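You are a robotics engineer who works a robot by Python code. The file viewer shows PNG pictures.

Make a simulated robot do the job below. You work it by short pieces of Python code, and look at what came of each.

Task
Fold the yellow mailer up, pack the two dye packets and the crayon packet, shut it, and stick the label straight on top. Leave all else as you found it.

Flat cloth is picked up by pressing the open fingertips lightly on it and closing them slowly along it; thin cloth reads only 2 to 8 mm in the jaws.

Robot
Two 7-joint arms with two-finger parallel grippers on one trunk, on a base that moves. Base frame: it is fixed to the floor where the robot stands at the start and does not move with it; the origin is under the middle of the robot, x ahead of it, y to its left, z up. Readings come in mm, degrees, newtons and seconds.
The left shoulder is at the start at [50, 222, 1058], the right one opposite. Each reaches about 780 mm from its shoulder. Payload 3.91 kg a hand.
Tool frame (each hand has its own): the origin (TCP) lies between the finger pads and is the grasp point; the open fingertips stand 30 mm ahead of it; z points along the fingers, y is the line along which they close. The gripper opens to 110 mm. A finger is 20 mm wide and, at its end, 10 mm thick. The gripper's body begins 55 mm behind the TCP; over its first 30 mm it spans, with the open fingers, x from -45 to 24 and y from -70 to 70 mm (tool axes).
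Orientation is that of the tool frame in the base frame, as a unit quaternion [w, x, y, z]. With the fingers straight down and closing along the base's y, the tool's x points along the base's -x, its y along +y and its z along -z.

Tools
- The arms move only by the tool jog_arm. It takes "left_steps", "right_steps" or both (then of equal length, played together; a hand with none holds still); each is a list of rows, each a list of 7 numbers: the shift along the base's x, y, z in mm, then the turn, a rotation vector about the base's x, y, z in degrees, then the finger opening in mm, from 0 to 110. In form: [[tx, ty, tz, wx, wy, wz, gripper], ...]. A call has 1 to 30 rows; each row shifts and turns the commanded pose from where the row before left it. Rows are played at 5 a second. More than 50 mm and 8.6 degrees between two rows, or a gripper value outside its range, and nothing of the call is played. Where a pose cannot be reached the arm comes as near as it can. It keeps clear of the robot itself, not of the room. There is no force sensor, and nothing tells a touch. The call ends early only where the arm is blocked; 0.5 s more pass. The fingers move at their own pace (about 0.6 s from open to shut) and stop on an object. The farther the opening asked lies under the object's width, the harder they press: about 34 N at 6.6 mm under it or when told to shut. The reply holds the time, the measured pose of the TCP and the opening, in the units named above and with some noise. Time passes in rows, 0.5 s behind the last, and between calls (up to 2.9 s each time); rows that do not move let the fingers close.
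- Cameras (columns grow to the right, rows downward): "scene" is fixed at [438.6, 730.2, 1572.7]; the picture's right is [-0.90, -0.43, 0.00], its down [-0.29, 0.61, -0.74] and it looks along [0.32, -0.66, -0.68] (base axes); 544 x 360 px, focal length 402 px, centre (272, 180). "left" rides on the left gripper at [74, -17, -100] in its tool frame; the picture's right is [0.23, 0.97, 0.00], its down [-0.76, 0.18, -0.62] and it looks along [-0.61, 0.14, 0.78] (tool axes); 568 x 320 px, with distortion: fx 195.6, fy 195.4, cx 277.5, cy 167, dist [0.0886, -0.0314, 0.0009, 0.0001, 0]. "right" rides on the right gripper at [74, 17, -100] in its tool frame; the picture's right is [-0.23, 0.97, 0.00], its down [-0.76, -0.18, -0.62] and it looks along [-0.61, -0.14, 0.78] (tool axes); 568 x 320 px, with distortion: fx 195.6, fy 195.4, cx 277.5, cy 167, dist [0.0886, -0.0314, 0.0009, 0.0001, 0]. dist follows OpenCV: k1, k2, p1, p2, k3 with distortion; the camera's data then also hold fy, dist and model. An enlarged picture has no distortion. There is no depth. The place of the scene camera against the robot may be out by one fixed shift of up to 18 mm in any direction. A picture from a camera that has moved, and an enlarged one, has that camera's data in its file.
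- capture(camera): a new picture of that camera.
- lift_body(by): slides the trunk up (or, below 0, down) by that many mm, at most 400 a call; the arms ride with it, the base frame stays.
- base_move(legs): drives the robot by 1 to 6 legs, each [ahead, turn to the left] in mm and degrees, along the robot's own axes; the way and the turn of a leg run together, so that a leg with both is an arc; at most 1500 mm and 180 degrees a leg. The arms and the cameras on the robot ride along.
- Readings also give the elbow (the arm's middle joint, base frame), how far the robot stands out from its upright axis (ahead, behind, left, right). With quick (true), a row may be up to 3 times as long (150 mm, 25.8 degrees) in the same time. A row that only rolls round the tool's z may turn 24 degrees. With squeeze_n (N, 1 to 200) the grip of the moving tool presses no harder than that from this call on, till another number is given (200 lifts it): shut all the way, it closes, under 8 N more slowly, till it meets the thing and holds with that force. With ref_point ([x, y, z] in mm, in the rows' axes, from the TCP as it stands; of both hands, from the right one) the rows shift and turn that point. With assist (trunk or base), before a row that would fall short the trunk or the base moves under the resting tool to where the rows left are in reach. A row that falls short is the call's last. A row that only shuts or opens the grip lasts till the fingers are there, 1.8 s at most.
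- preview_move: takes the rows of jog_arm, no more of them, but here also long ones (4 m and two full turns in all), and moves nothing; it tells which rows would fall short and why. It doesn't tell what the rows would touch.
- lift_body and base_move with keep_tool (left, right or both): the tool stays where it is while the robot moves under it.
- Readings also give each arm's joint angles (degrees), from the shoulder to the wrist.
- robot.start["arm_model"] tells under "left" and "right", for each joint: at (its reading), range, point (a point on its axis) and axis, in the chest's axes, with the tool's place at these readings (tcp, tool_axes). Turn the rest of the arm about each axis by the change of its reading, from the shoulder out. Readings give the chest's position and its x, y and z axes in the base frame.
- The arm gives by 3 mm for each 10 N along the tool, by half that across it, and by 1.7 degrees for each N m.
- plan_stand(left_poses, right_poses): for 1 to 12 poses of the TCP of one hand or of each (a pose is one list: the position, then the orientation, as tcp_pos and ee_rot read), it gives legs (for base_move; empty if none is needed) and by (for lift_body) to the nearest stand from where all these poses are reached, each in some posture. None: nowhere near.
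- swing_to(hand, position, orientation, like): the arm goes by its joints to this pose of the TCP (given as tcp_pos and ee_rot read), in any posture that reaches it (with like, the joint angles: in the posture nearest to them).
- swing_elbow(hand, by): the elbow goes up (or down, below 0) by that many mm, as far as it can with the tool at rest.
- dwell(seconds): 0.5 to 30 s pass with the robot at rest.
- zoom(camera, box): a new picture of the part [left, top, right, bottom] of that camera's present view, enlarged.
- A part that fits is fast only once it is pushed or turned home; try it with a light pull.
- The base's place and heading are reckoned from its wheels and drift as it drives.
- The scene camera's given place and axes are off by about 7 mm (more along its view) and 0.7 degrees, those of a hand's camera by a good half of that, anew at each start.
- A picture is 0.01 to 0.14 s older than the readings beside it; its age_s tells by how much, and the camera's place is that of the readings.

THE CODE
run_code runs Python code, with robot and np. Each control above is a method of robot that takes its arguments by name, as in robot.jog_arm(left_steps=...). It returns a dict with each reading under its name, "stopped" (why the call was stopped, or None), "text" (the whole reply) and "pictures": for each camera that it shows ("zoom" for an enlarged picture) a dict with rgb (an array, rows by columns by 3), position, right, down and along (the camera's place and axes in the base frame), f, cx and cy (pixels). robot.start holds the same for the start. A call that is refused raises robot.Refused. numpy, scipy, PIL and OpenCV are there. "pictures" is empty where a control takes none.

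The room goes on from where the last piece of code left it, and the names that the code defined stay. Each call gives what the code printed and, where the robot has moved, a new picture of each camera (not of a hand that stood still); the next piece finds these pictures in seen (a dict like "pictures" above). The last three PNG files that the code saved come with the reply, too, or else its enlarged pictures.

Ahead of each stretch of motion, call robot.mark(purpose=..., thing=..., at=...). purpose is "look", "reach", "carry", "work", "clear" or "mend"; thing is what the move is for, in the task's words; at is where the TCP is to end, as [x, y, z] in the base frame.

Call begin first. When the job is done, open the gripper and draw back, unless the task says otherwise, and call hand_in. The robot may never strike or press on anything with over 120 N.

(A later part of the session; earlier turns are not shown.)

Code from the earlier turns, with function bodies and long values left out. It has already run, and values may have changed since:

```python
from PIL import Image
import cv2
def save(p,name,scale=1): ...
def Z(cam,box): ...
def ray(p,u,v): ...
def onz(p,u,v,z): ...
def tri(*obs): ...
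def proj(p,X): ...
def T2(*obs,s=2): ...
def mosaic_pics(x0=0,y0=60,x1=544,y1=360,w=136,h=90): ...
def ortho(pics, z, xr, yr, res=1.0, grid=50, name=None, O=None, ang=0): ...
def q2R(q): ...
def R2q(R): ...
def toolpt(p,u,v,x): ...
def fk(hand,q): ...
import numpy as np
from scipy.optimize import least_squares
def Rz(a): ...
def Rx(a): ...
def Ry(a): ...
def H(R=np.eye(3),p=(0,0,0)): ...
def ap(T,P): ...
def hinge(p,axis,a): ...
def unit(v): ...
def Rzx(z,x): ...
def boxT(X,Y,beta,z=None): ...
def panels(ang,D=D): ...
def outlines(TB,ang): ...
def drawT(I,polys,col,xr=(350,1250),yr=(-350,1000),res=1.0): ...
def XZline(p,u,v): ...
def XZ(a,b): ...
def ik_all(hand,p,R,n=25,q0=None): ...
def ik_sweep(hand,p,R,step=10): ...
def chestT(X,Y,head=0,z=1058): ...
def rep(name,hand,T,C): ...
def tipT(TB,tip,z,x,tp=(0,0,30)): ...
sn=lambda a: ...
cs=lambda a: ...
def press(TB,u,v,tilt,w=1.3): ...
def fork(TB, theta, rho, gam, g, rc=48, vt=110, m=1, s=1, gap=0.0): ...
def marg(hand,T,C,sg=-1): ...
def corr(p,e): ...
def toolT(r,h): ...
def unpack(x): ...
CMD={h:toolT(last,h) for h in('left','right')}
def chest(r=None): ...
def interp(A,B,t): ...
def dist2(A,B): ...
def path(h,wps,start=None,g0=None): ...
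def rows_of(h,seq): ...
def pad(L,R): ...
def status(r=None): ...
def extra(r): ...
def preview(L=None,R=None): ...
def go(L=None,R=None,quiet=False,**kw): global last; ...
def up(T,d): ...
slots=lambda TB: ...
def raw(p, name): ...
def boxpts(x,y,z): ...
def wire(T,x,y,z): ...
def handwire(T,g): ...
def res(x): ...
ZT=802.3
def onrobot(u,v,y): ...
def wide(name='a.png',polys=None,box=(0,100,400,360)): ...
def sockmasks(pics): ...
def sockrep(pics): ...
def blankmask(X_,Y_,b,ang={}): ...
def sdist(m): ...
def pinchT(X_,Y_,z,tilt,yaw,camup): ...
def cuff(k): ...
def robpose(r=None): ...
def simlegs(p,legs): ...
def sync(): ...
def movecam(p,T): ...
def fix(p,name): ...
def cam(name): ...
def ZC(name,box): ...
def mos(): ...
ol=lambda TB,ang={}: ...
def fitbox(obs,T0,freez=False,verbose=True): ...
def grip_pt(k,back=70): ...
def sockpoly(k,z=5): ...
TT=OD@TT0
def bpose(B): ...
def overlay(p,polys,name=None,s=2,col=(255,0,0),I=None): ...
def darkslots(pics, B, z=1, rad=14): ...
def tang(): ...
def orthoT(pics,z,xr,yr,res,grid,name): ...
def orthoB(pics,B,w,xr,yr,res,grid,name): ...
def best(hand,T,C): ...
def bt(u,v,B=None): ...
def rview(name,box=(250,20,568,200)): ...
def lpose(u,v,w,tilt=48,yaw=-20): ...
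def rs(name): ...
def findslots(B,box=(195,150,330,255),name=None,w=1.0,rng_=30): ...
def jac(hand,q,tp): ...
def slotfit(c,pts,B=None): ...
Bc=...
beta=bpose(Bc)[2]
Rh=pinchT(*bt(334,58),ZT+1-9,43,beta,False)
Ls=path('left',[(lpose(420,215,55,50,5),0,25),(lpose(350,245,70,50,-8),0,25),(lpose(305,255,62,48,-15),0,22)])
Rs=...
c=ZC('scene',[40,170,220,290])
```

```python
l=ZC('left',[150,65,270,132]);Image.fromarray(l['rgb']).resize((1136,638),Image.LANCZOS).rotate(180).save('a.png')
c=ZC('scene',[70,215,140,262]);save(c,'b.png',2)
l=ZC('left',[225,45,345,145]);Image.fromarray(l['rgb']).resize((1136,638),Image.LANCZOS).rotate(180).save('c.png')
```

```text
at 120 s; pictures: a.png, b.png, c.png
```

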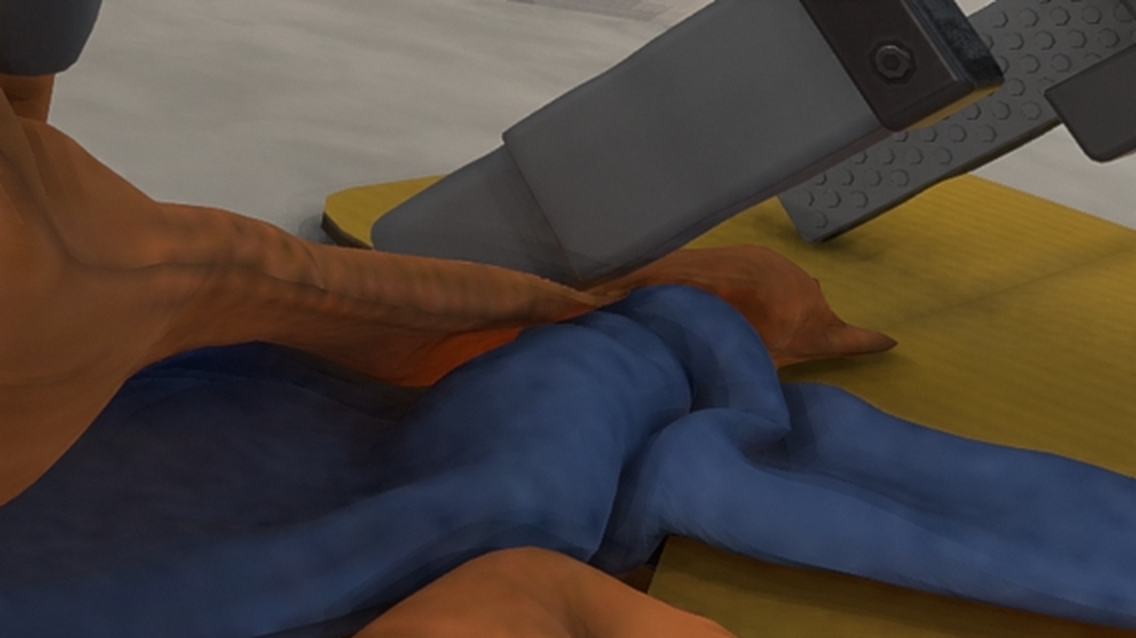

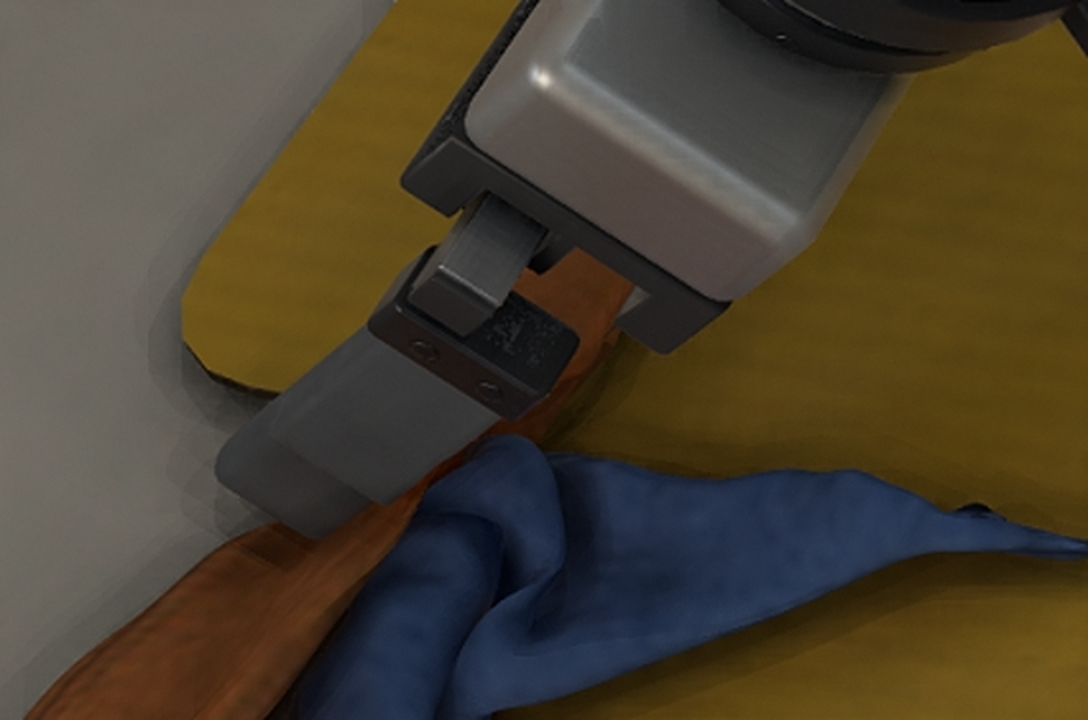

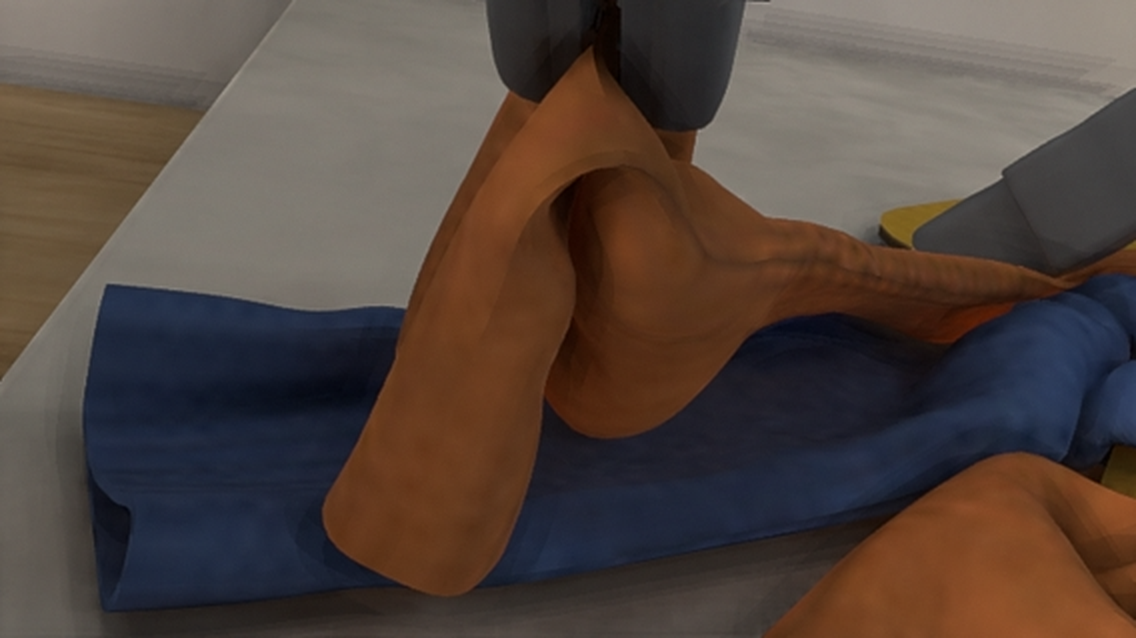

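```python
Rh2=pinchT(*bt(345,60),ZT+1-9,46,beta+3,False); print(best('right',Rh2,chest()))
Ls=path('left',[(None,0,9)]*2+[(lpose(300,282,48,48,-15),0,9)])
Rs=path('right',[(up(CMD['right'],24),110,12),(up(Rh2,24),110,5),(None,110,5),(up(Rh2,12),110,12),(Rh2,110,5)])
preview(Ls,Rs);go(Ls,Rs)
l=ZC('left',[150,65,270,132]);Image.fromarray(l['rgb']).resize((1136,638),Image.LANCZOS).rotate(180).save('a.png')
c=ZC('scene',[70,215,140,262]);save(c,'b.png',2)
```

```text
None
preview 9 rows: every row is in reach
>> left joints allow a turn about the tool's z of: [160.0, -290.0]
>> right joints allow a turn about the tool's z of: [150.0, -190.0]
left tcp [1005.8  553.9  877.3] err [ 2.  -0.7  0.5] rot err [ 0.  -0.4 -0. ] grip 2.4 q [35.3, 48.9, -15.4, 93.9, 68.6, -68.8, -15.9]
right tcp [1099.7  337.7  830.6] err [1.2 1.8 9.2] rot err [-1.2 -1.5  0.2] grip 109.4 q [80.4, -21.9, -87.4, 14.9, 64.1, -38.2, 22.2]
t 122.8 chest [407.9, 302.9, 1041.7] stopped None
at 123 s; pictures: scene, right, left, a.png, b.png
```

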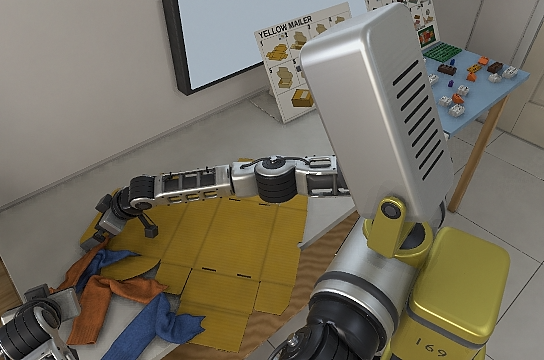

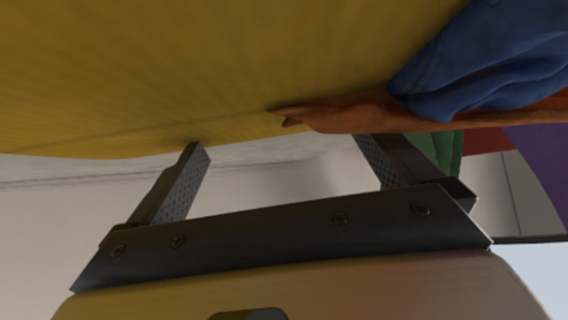

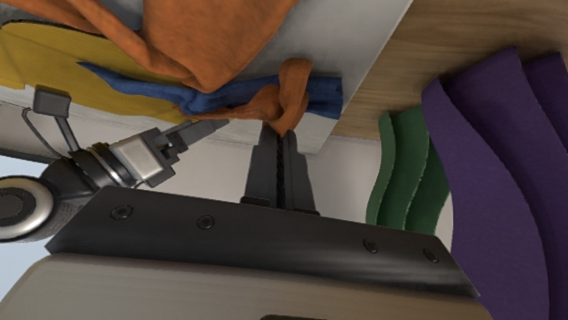

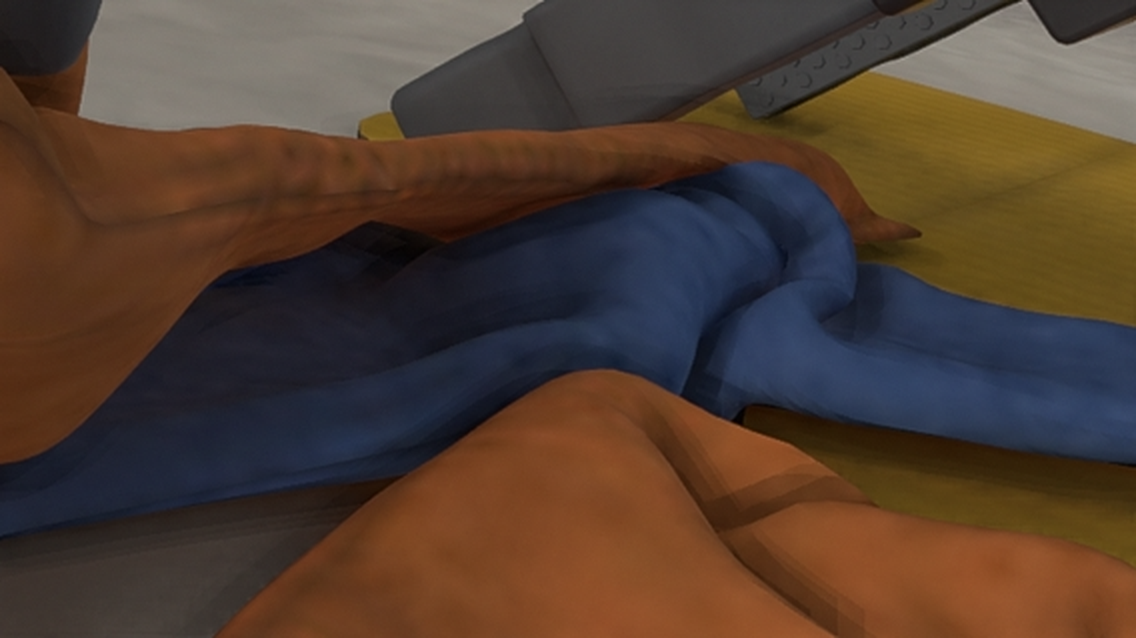

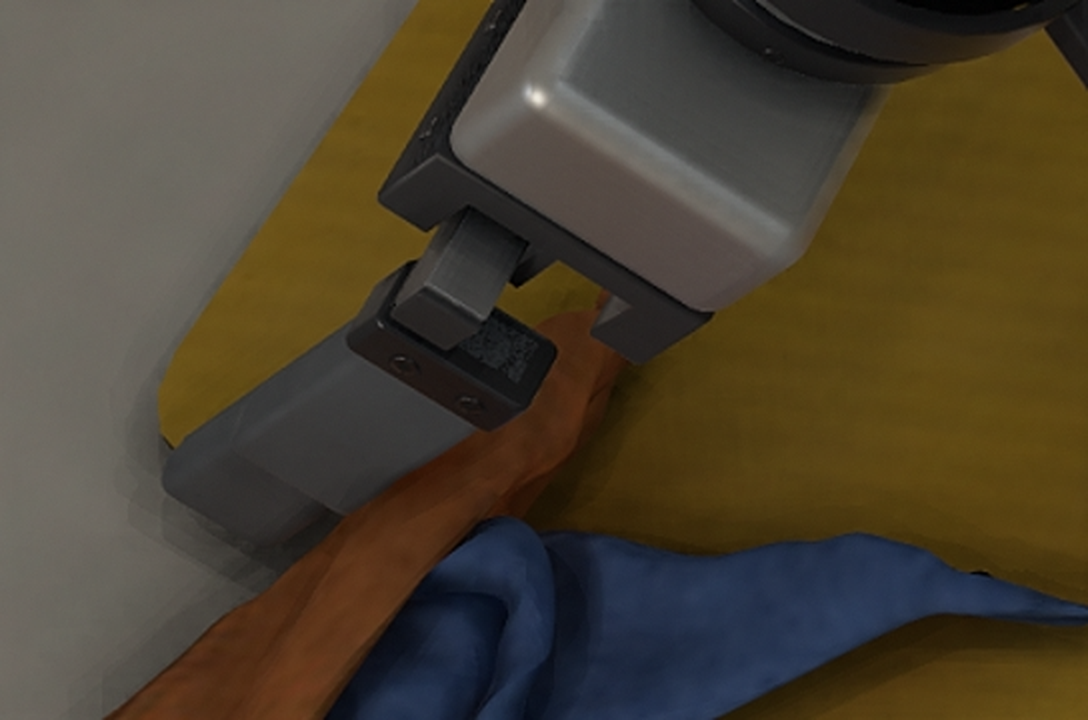

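```python
Ls=path('left',[(lpose(305,350,42,48,-15),0,6)]); go(Ls)
p1=rview('a.png',(230,30,548,210))
c=ZC('scene',[20,170,240,320]);overlay(c,ol(Bc),'c.png');
```

```text
>> left joints allow a turn about the tool's z of: [140.0, -290.0]
left tcp [995.  617.3 869.3] err [ 2.5 -4.5 -1.5] rot err [-0.7 -0.4 -0.2] grip 2.9 q [29.0, 54.6, -8.5, 89.6, 77.8, -67.7, -25.9]
right tcp [1099.8  342.   830.3] err [1.3 6.1 8.9] rot err [-0.9 -1.6  0.3] grip 110.0 q [80.3, -22.3, -87.4, 14.9, 64.1, -38.0, 22.4]
t 126.3 chest [406.9, 301.6, 1040.9] stopped None
at 127 s; pictures: scene, right, left, a.png, c.png
```

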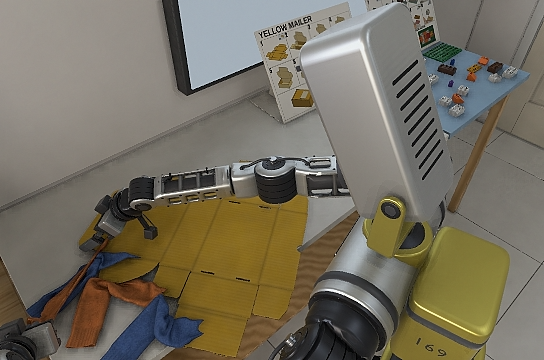

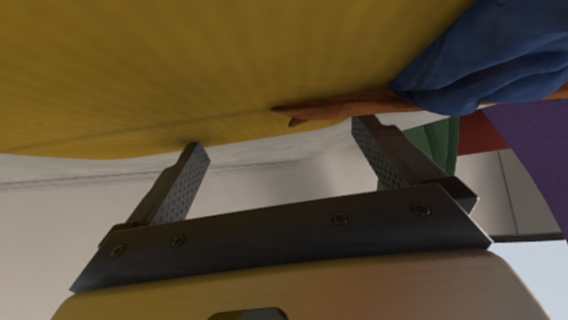

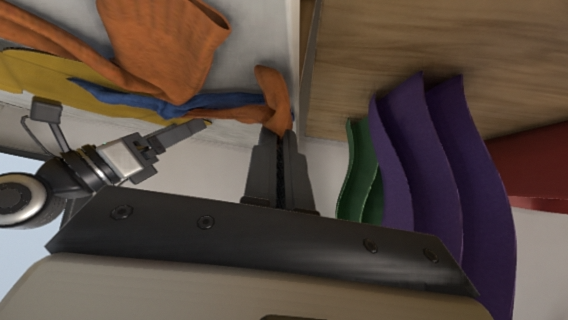

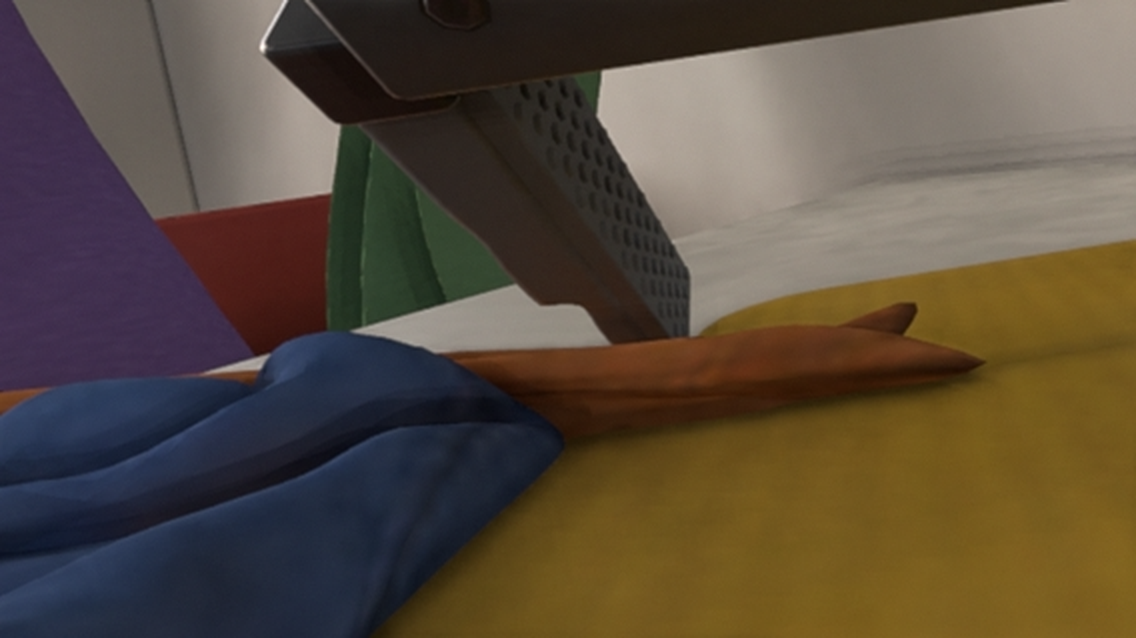

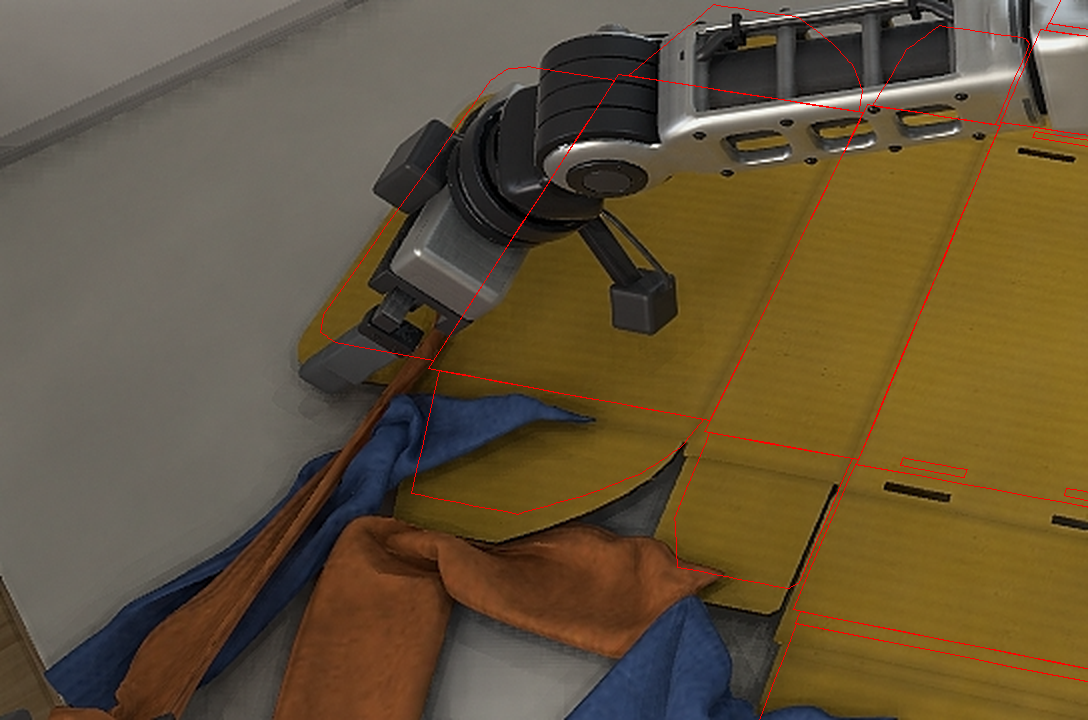

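```python
Ls=path('left',[(lpose(305,382,42,48,-15),0,5)]); go(Ls)
p1=rview('a.png',(230,30,548,210))
c=ZC('scene',[0,170,240,335]);save(c,'c.png',2)
```

```text
>> left joints allow a turn about the tool's z of: [140.0, -290.0]
left tcp [990.2 643.2 868.2] err [ 5.3 -9.7 -2.6] rot err [-1.4 -0.3 -0.8] grip 2.9 q [26.1, 56.6, -5.0, 87.4, 82.3, -68.1, -30.6]
right tcp [1097.8  350.6  830.6] err [-0.7 14.7  9.2] rot err [-0.2 -1.7  1.1] grip 110.1 q [80.3, -22.8, -87.4, 14.9, 64.2, -37.7, 22.6]
t 128.4 chest [407.1, 301.7, 1040.9] stopped None
at 129 s; pictures: scene, right, left, a.png, c.png
```

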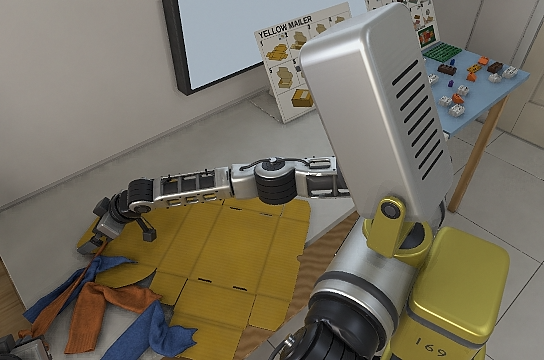

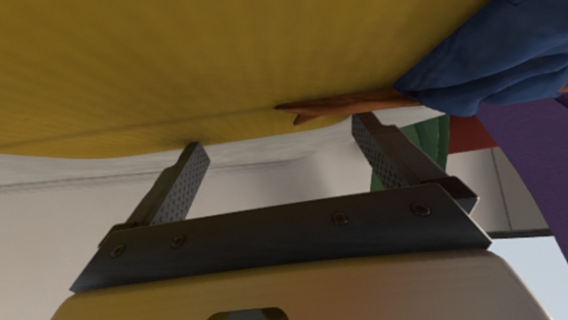

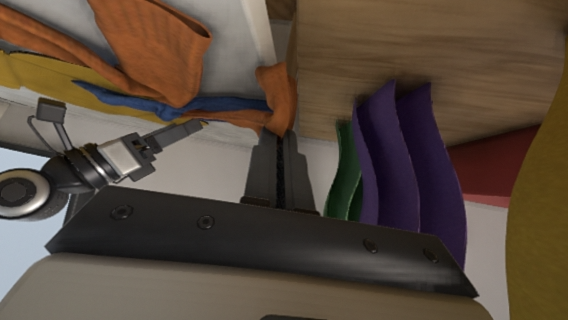

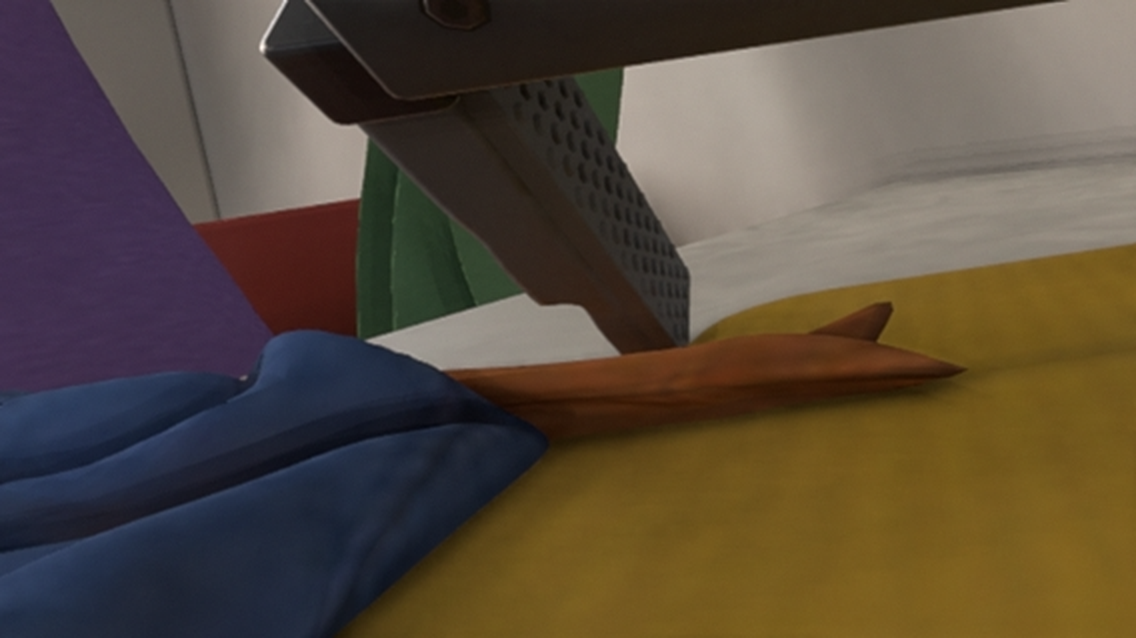

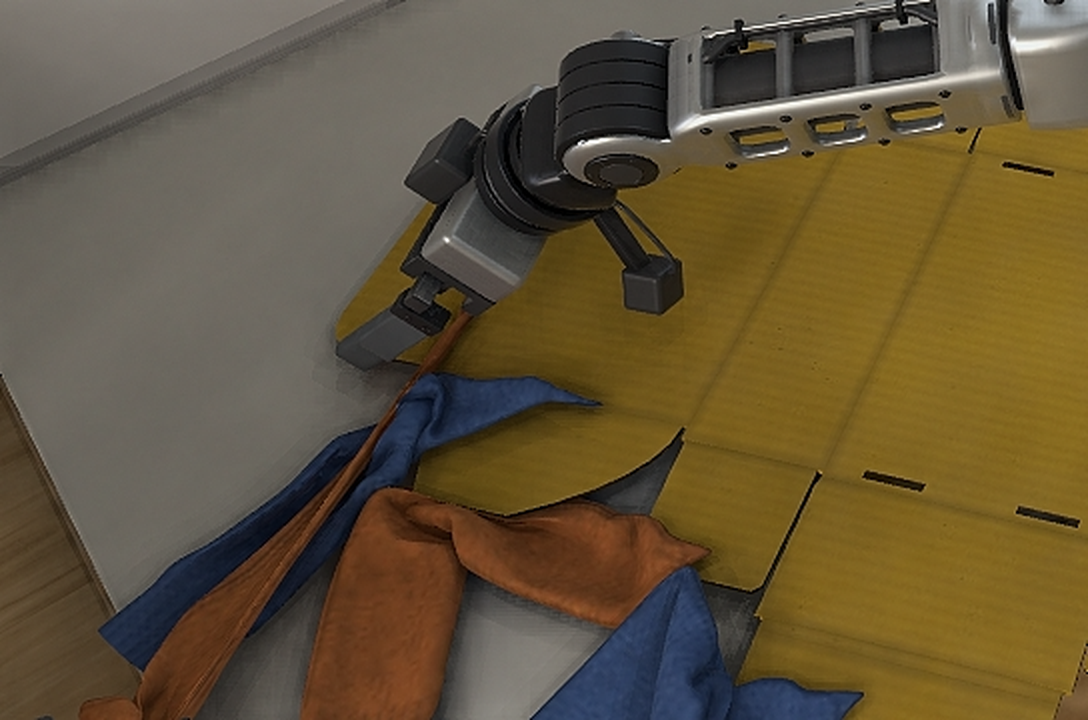

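```python
Ls=path('left',[(lpose(305,300,48,48,-15),0,14),(lpose(310,240,90,50,-10),0,20)])
Rs=path('right',[(None,110,9)]*7+[(up(CMD['right'],14),110,7),(up(CMD['right'],TT[:3,:3]@np.array([-20,-25,55])),110,20)])
robot.mark(purpose='mend',thing='far orange sock',at=Ls[-1][0][:3,3].tolist())
go(Ls,Rs)
p1=rview('a.png',(200,0,518,180))
M5=mos(); orthoT(M5,ZT+3,(400,1200),(0,1000),0.8,50,'b.png');
```

```text
>> left joints allow a turn about the tool's z of: [170.0, -240.0]
>> right joints allow a turn about the tool's z of: [160.0, -220.0]
left tcp [1024.1  515.   916.5] err [ 2.2 -0.5 -1.8] rot err [-0.  -0.  -0.1] grip 2.6 q [44.0, 43.9, -20.0, 95.7, 59.7, -72.1, -3.6]
right tcp [1070.3  319.5  876.4] err [-0.2 -0.9  0. ] rot err [ 0.2  0.1 -0. ] grip 109.6 q [87.5, -4.5, -93.0, 49.4, 60.8, -48.4, 42.7]
t 132.9 chest [409.8, 302.3, 1039.8] stopped None
at 136 s; pictures: scene, right, left, a.png, b.png
```

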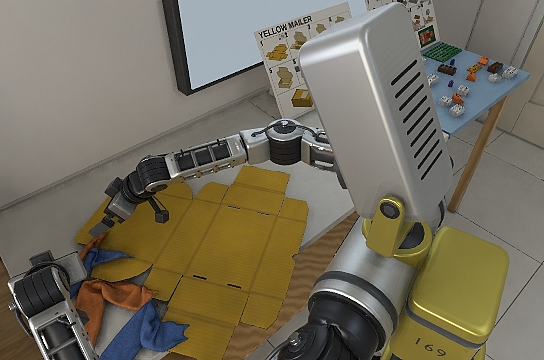

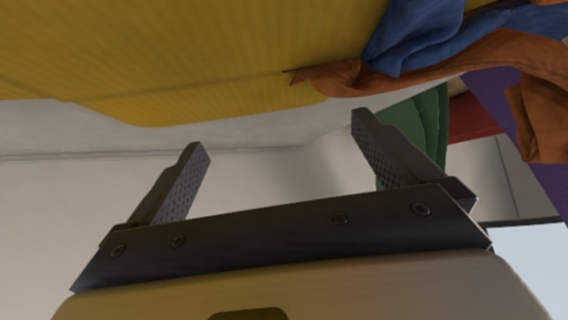

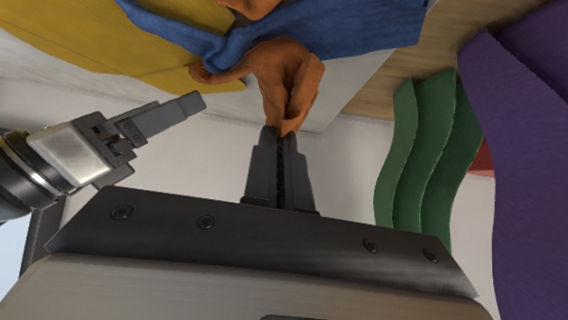

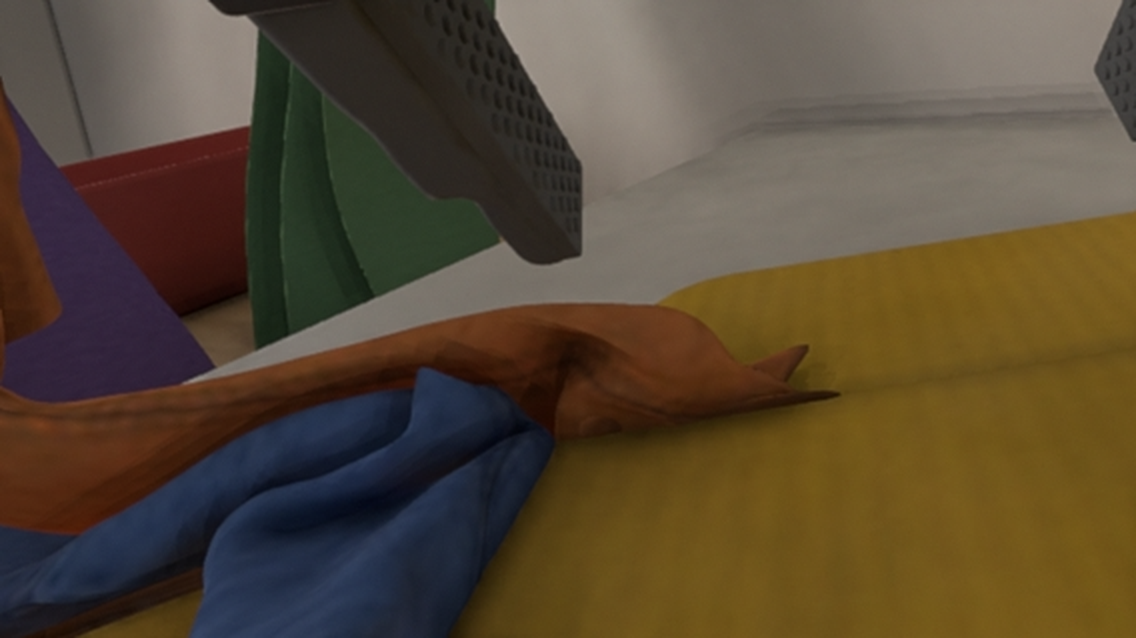

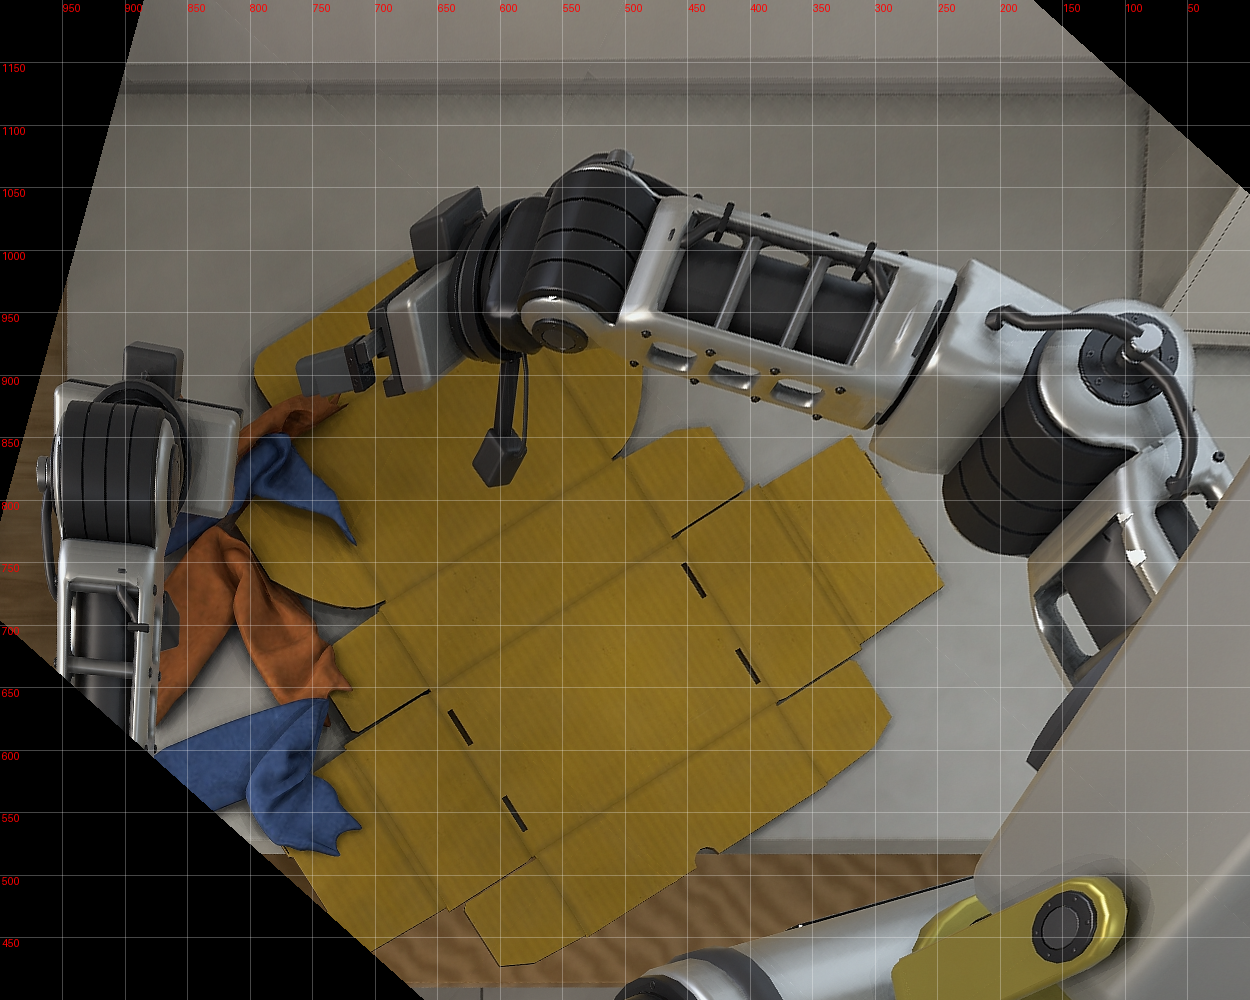

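```python
Bc=boxT(642.6,516.6,31.9,ZT+1)
def rotB(B,piv,a): return B@hinge((*piv,0),(0,0,1),a)
def hookT(B,w,tilt=44,dv=0,u=338):
    T=pinchT(*bt(u,53+dv,B),ZT+1+w,tilt,bpose(B)[2]+6+0.55*(31.9-bpose(B)[2]),False)
    return T
# keep finger A (left one) on the flap's edge while the hand turns less than the blank
def hookA(B,w,dv=0,yaw=None,tilt=44,u=338):
    A=bt(u,105+dv,B); y=yaw
    c=A-55*np.array([-sn(y),cs(y)])
    T=pinchT(*c,ZT+1+w,tilt,y,False)
    a=ap(T,(10,55,30)); ax=TT[:3,:3]@np.array([cs(y),sn(y),0])
    return hinge(a,ax,-3.5)@T
T0=hookA(Bc,-1.5,9,40,46)
print(ap(np.linalg.inv(Bc),ap(T0,[(10,55,30),(10,-55,30)])),best('right',T0,chest()))
wp=[(up(T0,22),110,15),(T0,110,7)]
for k in range(1,8):
    Bk=rotB(Bc,(-40,20),-4*k); wp.append((hookA(Bk,-1.5,0,40-3*k,46),110,14))
Rs=path('right',wp)
Ls=path('left',[(None,0,9)]*7+[(pinchT(800,800,ZT+125,50,-15,False),0,12),(pinchT(850,735,ZT+135,52,-20,False),0,12)])
print(len(Rs),len(Ls),best('right',Rs[-1][0],chest()),bpose(Bk)); preview(Ls,Rs)
```

```text
[[338.  114.   -1.5]
 [353.5   5.3   5.2]] None
23 21 (25, 42) [639.3 495.2   3.9 803.3]
preview 23 rows: right hand would fall short: row 4 (row 4: joint 2 at its end (1 is at the shoulder); short by 11.0 mm and 1.0 degrees; another posture of the arm reaches the last pose; with assist the robot looks for a place from which the rows are in reach)
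at 139 s; pictures: scene
```

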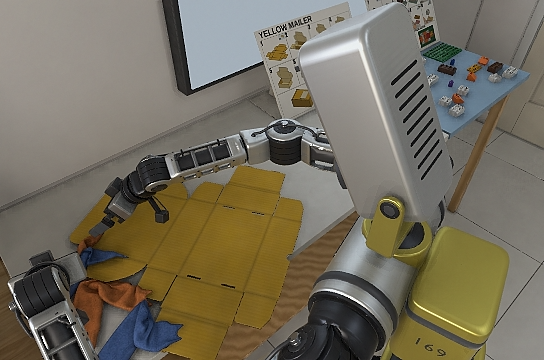

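```python
SL=np.array([(m*40.4,s_*111.5) for m in(1,-1) for s_ in(1,-1)])
def autofit(B,rad=60,name=None,verbose=True,w=1.0):
    pts=proj(cam('scene'),ap(B,[(u,v,0) for u in(-130,130) for v in(-180,180)]))
    x0,y0=np.maximum(pts.min(0),0);x1,y1=np.minimum(pts.max(0),(544,360))
    p=ZC('scene',[int(x0),int(y0),int(x1),int(y1)]); res=0.5
    I=np.array(orthoB(p,B,w,(-130,130),(-180,180),res,0,name)); g=cv2.cvtColor(I,cv2.COLOR_RGB2HSV).astype(int)
    yel=((g[...,0]>16)&(g[...,0]<32)&(g[...,1]>150)&(g[...,2]>60)).astype(np.uint8)
    n,lab,st,cen=cv2.connectedComponentsWithStats(1-yel); P=[]
    for i in range(1,n):
        if 350<st[i,4]<1200:
            r_,c_=np.nonzero(lab==i); Q=np.stack([130-(r_+.5)*res,180-(c_+.5)*res],1)
            ev,V=np.linalg.eigh(np.cov(Q.T)); L,W=np.sqrt(12*ev[::-1])
            if 27<L<38 and 3<W<8.5: P.append((Q.mean(0),np.degrees(np.arctan(V[1,1]/V[0,1]))))
    if len(P)<2: print('slots found',P); return B
    a0=np.median([a for _,a in P]); P=np.array([q for q,_ in P]); best_=None
    for q in P:
        for s_ in SL:
            R2=Rz(a0)[:2,:2]; t=q-R2@s_
            d=np.linalg.norm(P[:,None]-(SL@R2.T+t)[None],axis=2); ok=d.min(1)<9
            sc=ok.sum()-np.linalg.norm(t)/200
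            if np.linalg.norm(t)<rad and(best_ is None or sc>best_[0]): best_=(sc,P[ok],SL[d.argmin(1)[ok]],t)
    if best_ is None or len(best_[1])<2: print('no match',P); return B
    _,Pp,Ss,t=best_
    s_=least_squares(lambda x:(Ss@Rz(x[2])[:2,:2].T+x[:2]-Pp).ravel(),[*t,a0])
    Bn=B@H(Rz(s_.x[2]),(*s_.x[:2],0))
    if verbose: print('box',bpose(Bn),'moved',s_.x,'n',len(Pp),'res',np.abs(s_.fun).max().round(1))
    return Bn
Bc=autofit(Bc)
c=ZC('scene',[0,150,330,360]);overlay(c,ol(Bc),'c.png');
```

```text
box [653.2 525.8  32.4 803.3] moved [13.8  2.2  0.5] n 4 res 0.7
at 143 s; pictures: c.png
```

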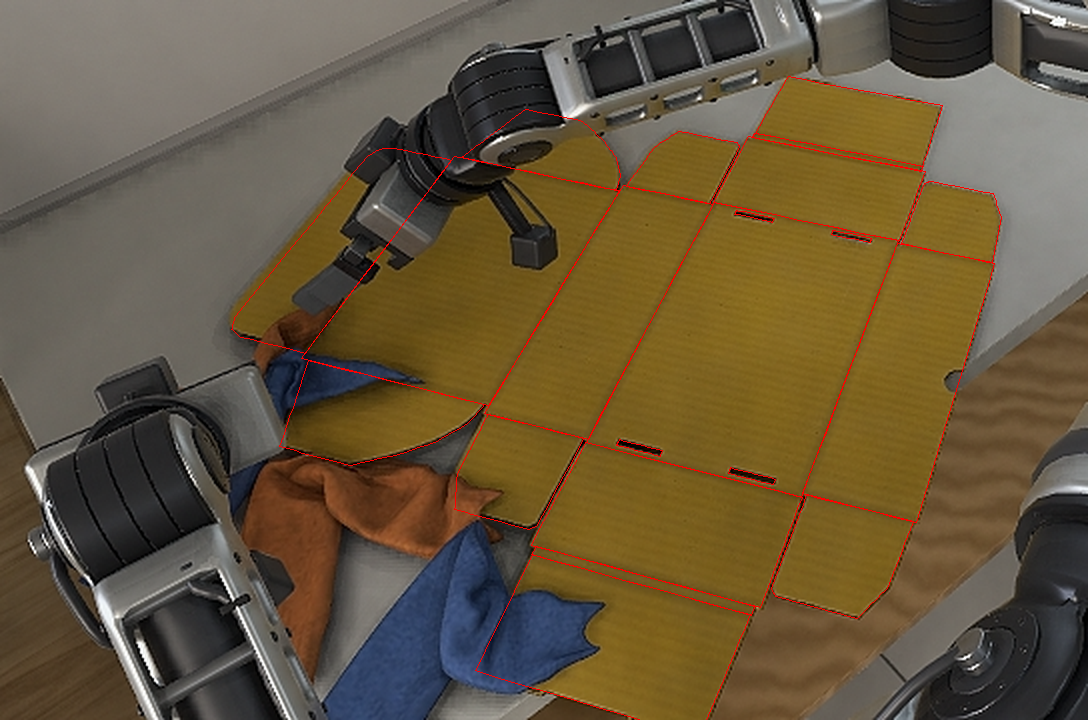

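```python
Bc=autofit(Bc)
p0=bt(190,25); y0=bpose(Bc)[2]
T0=pinchT(*p0,ZT+1-5,28,y0,False); T1=pinchT(p0[0]+25,p0[1]-185,ZT+1-5,28,y0-24,False)
Rs=path('right',[(up(T0,30),100,28),(up(T0,8),100,12),(T0,100,5),(T1,100,11)])
n0=len(Rs)-17
Ls=path('left',[(None,0,9)]*n0+[(pinchT(810,800,ZT+125,50,-15,False),0,10),(pinchT(850,735,ZT+135,52,-20,False),0,10)])
print(len(Rs),len(Ls))
pv=robot.preview_move(left_steps=rows_of('left',pad(Ls,Rs)[0][:30]),right_steps=rows_of('right',Rs[:30]))['text'];print(pv)
if 'every row' in pv:
    robot.mark(purpose='carry',thing='yellow mailer',at=T1[:3,3].tolist())
    go(Ls,Rs)
    Bc=autofit(boxT(650,460,15,ZT+1),rad=70)
    c=ZC('scene',[0,110,360,350]);overlay(c,ol(Bc),'c.png');
```

```text
box [671.8 572.4  33.2 803.3] moved [40.7 29.4  0.8] n 4 res 0.5
24 24
every row is in reach
>> left joints allow a turn about the tool's z of: [180.0, -220.0]
>> right joints allow a turn about the tool's z of: [150.0, -250.0]
left tcp [1054.5  371.5  962.2] err [ 1.6  0.4 -0.5] rot err [-0.  -0.1 -0.2] grip 2.6 q [60.2, 25.4, -30.7, 83.6, 54.9, -73.8, -4.6]
right tcp [969.  161.  835.5] err [0.2 3.3 7. ] rot err [ 0.1 -0.8  0.8] grip 99.2 q [88.7, 21.4, -95.6, 84.2, 62.0, -74.0, 73.8]
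t 151.5 chest [408.0, 303.1, 1041.5] stopped None
box [657.7 451.   13.  803.3] moved [  5.1 -10.7  -2. ] n 4 res 0.6
at 152 s; pictures: scene, right, left, c.png
```

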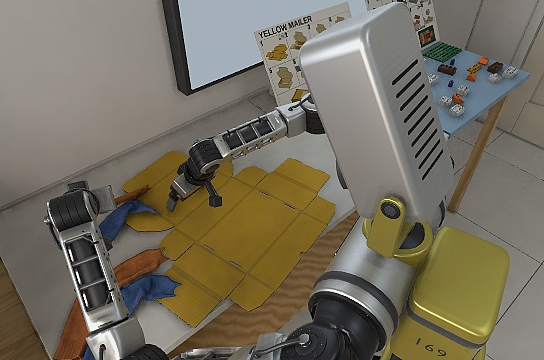

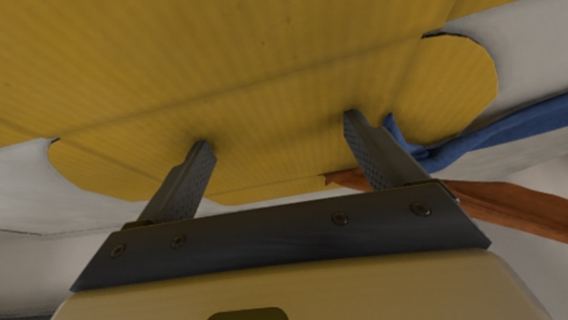

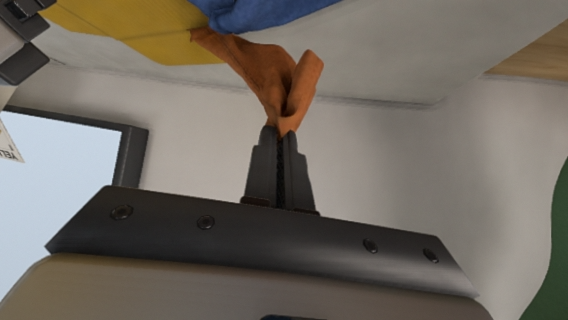

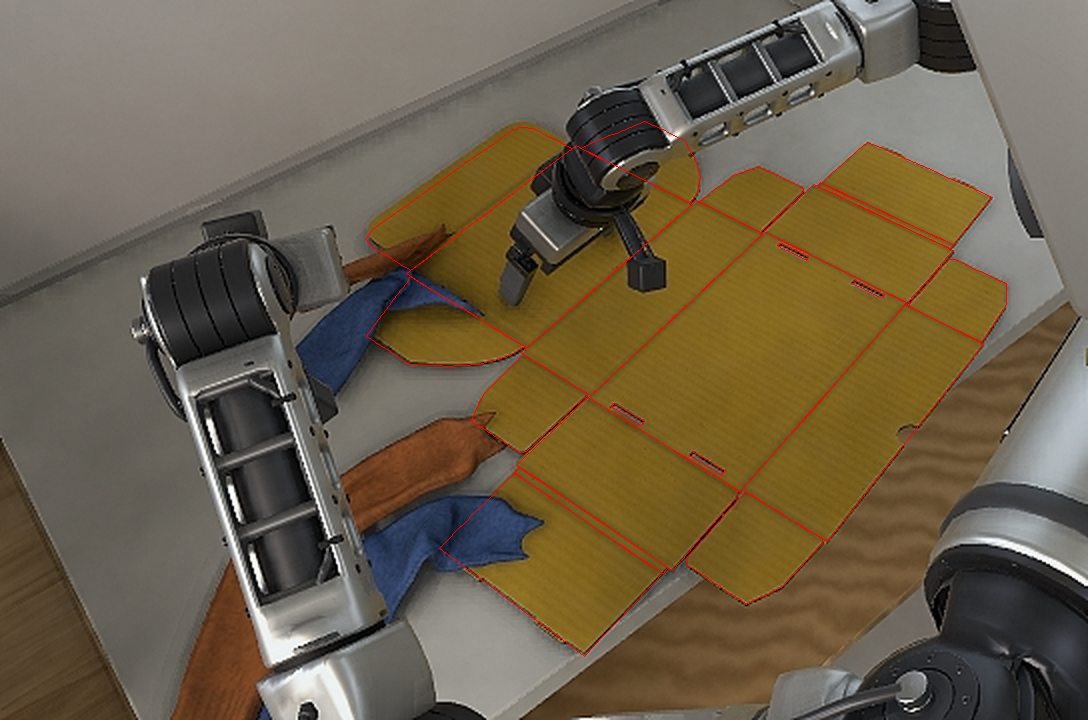

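```python
Bc=autofit(Bc)
c=ZC('scene',[0,200,240,360]);save(c,'a.png',2)
orthoT(mos(),ZT+3,(400,1200),(0,1000),0.8,50,'b.png');
rview('c.png',(300,60,568,240));
```

```text
box [657.6 450.9  13.  803.3] moved [-0.2 -0.  -0. ] n 4 res 0.3
at 161 s; pictures: a.png, b.png, c.png
```

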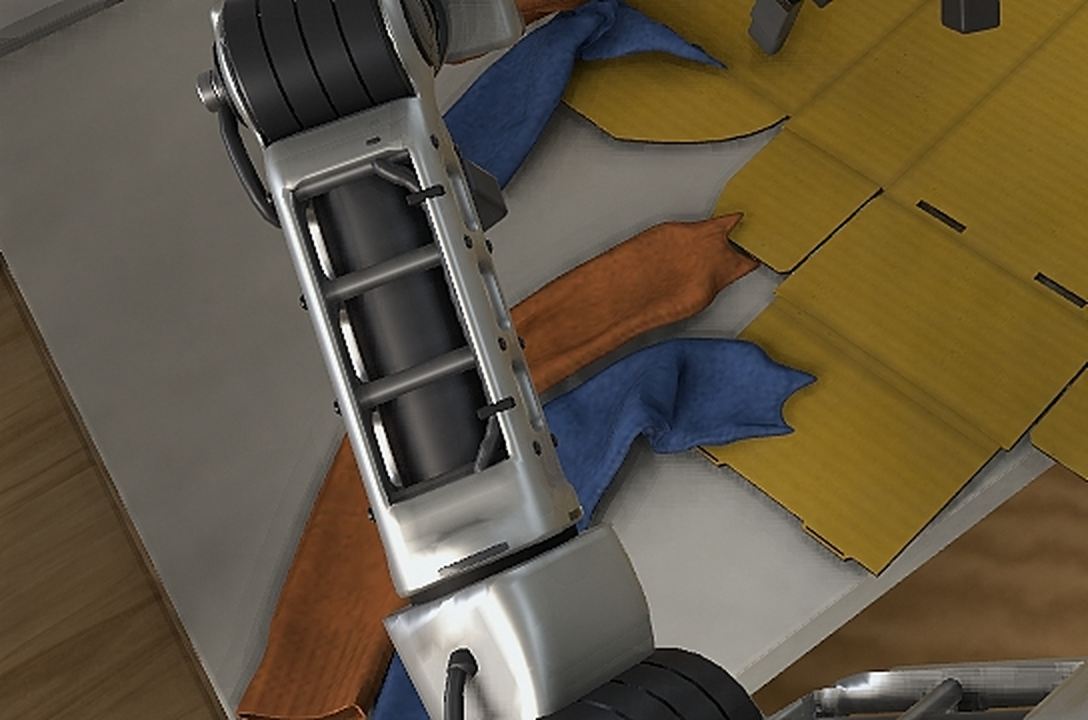

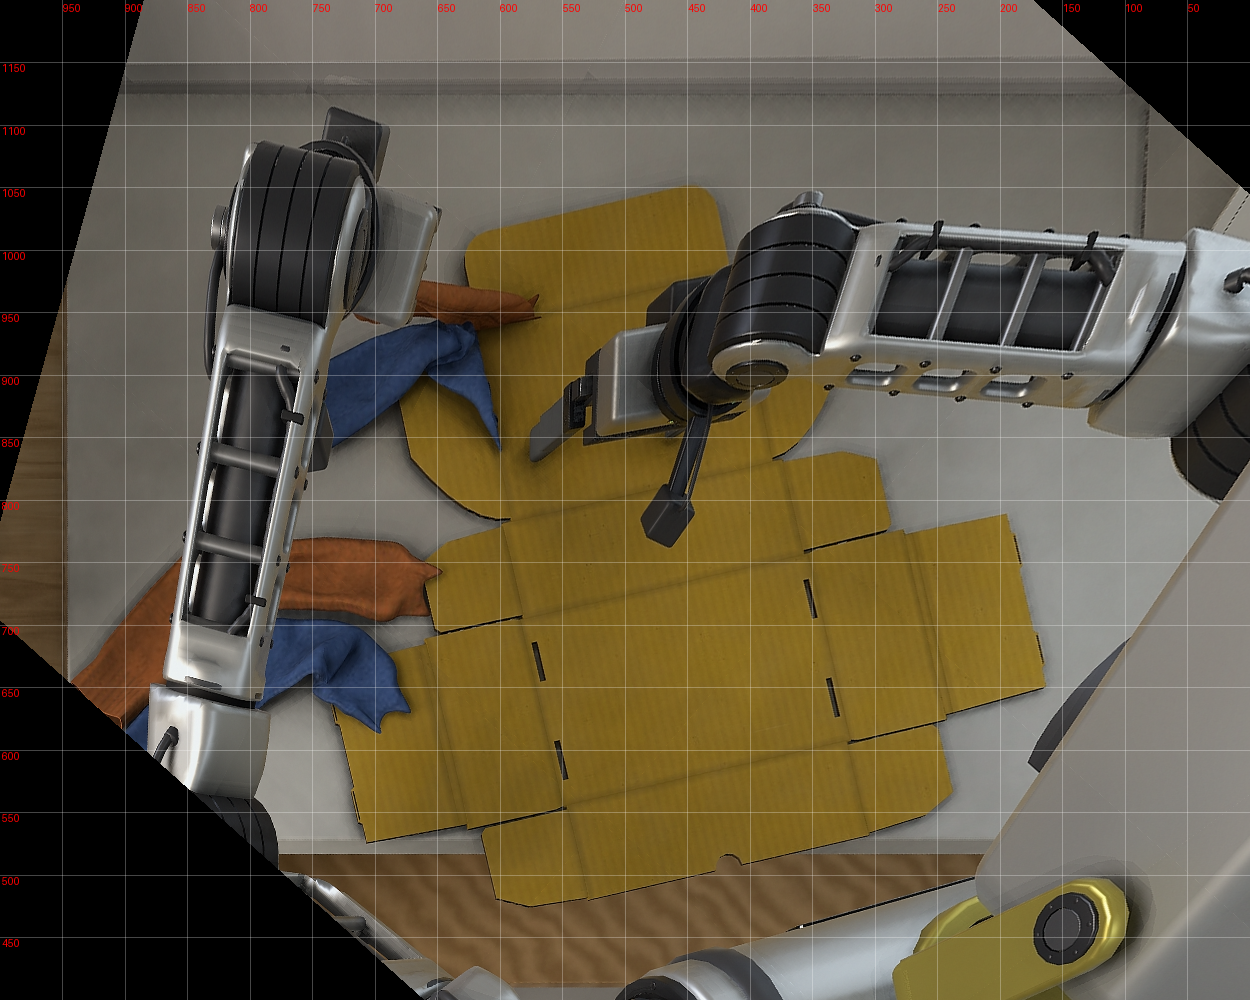

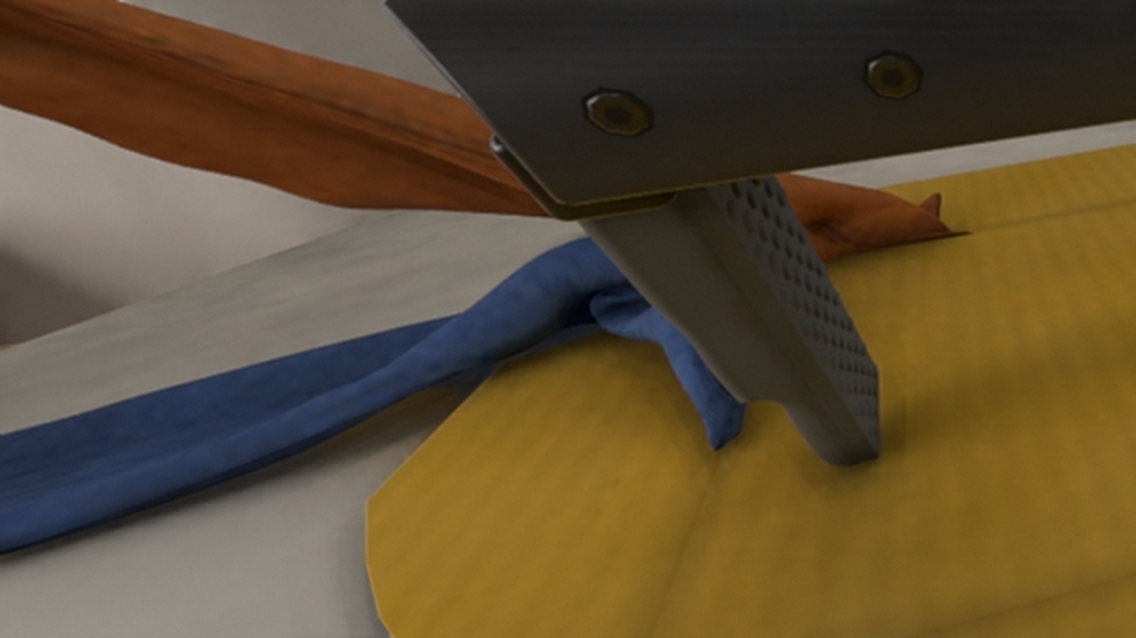

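```python
import inspect
ps=cam('scene'); pl=cam('left'); pr=cam('right')
save(ps,'s.png',2); save(pl,'l.png',2); save(pr,'r.png',2)
status()
print(bpose(Bc))
```

```text
left tcp [1054.5  371.5  962.2] err [ 1.6  0.4 -0.5] rot err [-0.  -0.1 -0.2] grip 2.6 q [60.2, 25.4, -30.7, 83.6, 54.9, -73.8, -4.6]
right tcp [969.  161.  835.5] err [0.2 3.3 7. ] rot err [ 0.1 -0.8  0.8] grip 99.2 q [88.7, 21.4, -95.6, 84.2, 62.0, -74.0, 73.8]
t 151.5 chest [408.0, 303.1, 1041.5] stopped None
[657.6 450.9  13.  803.3]
at 164 s; pictures: s.png, l.png, r.png
```

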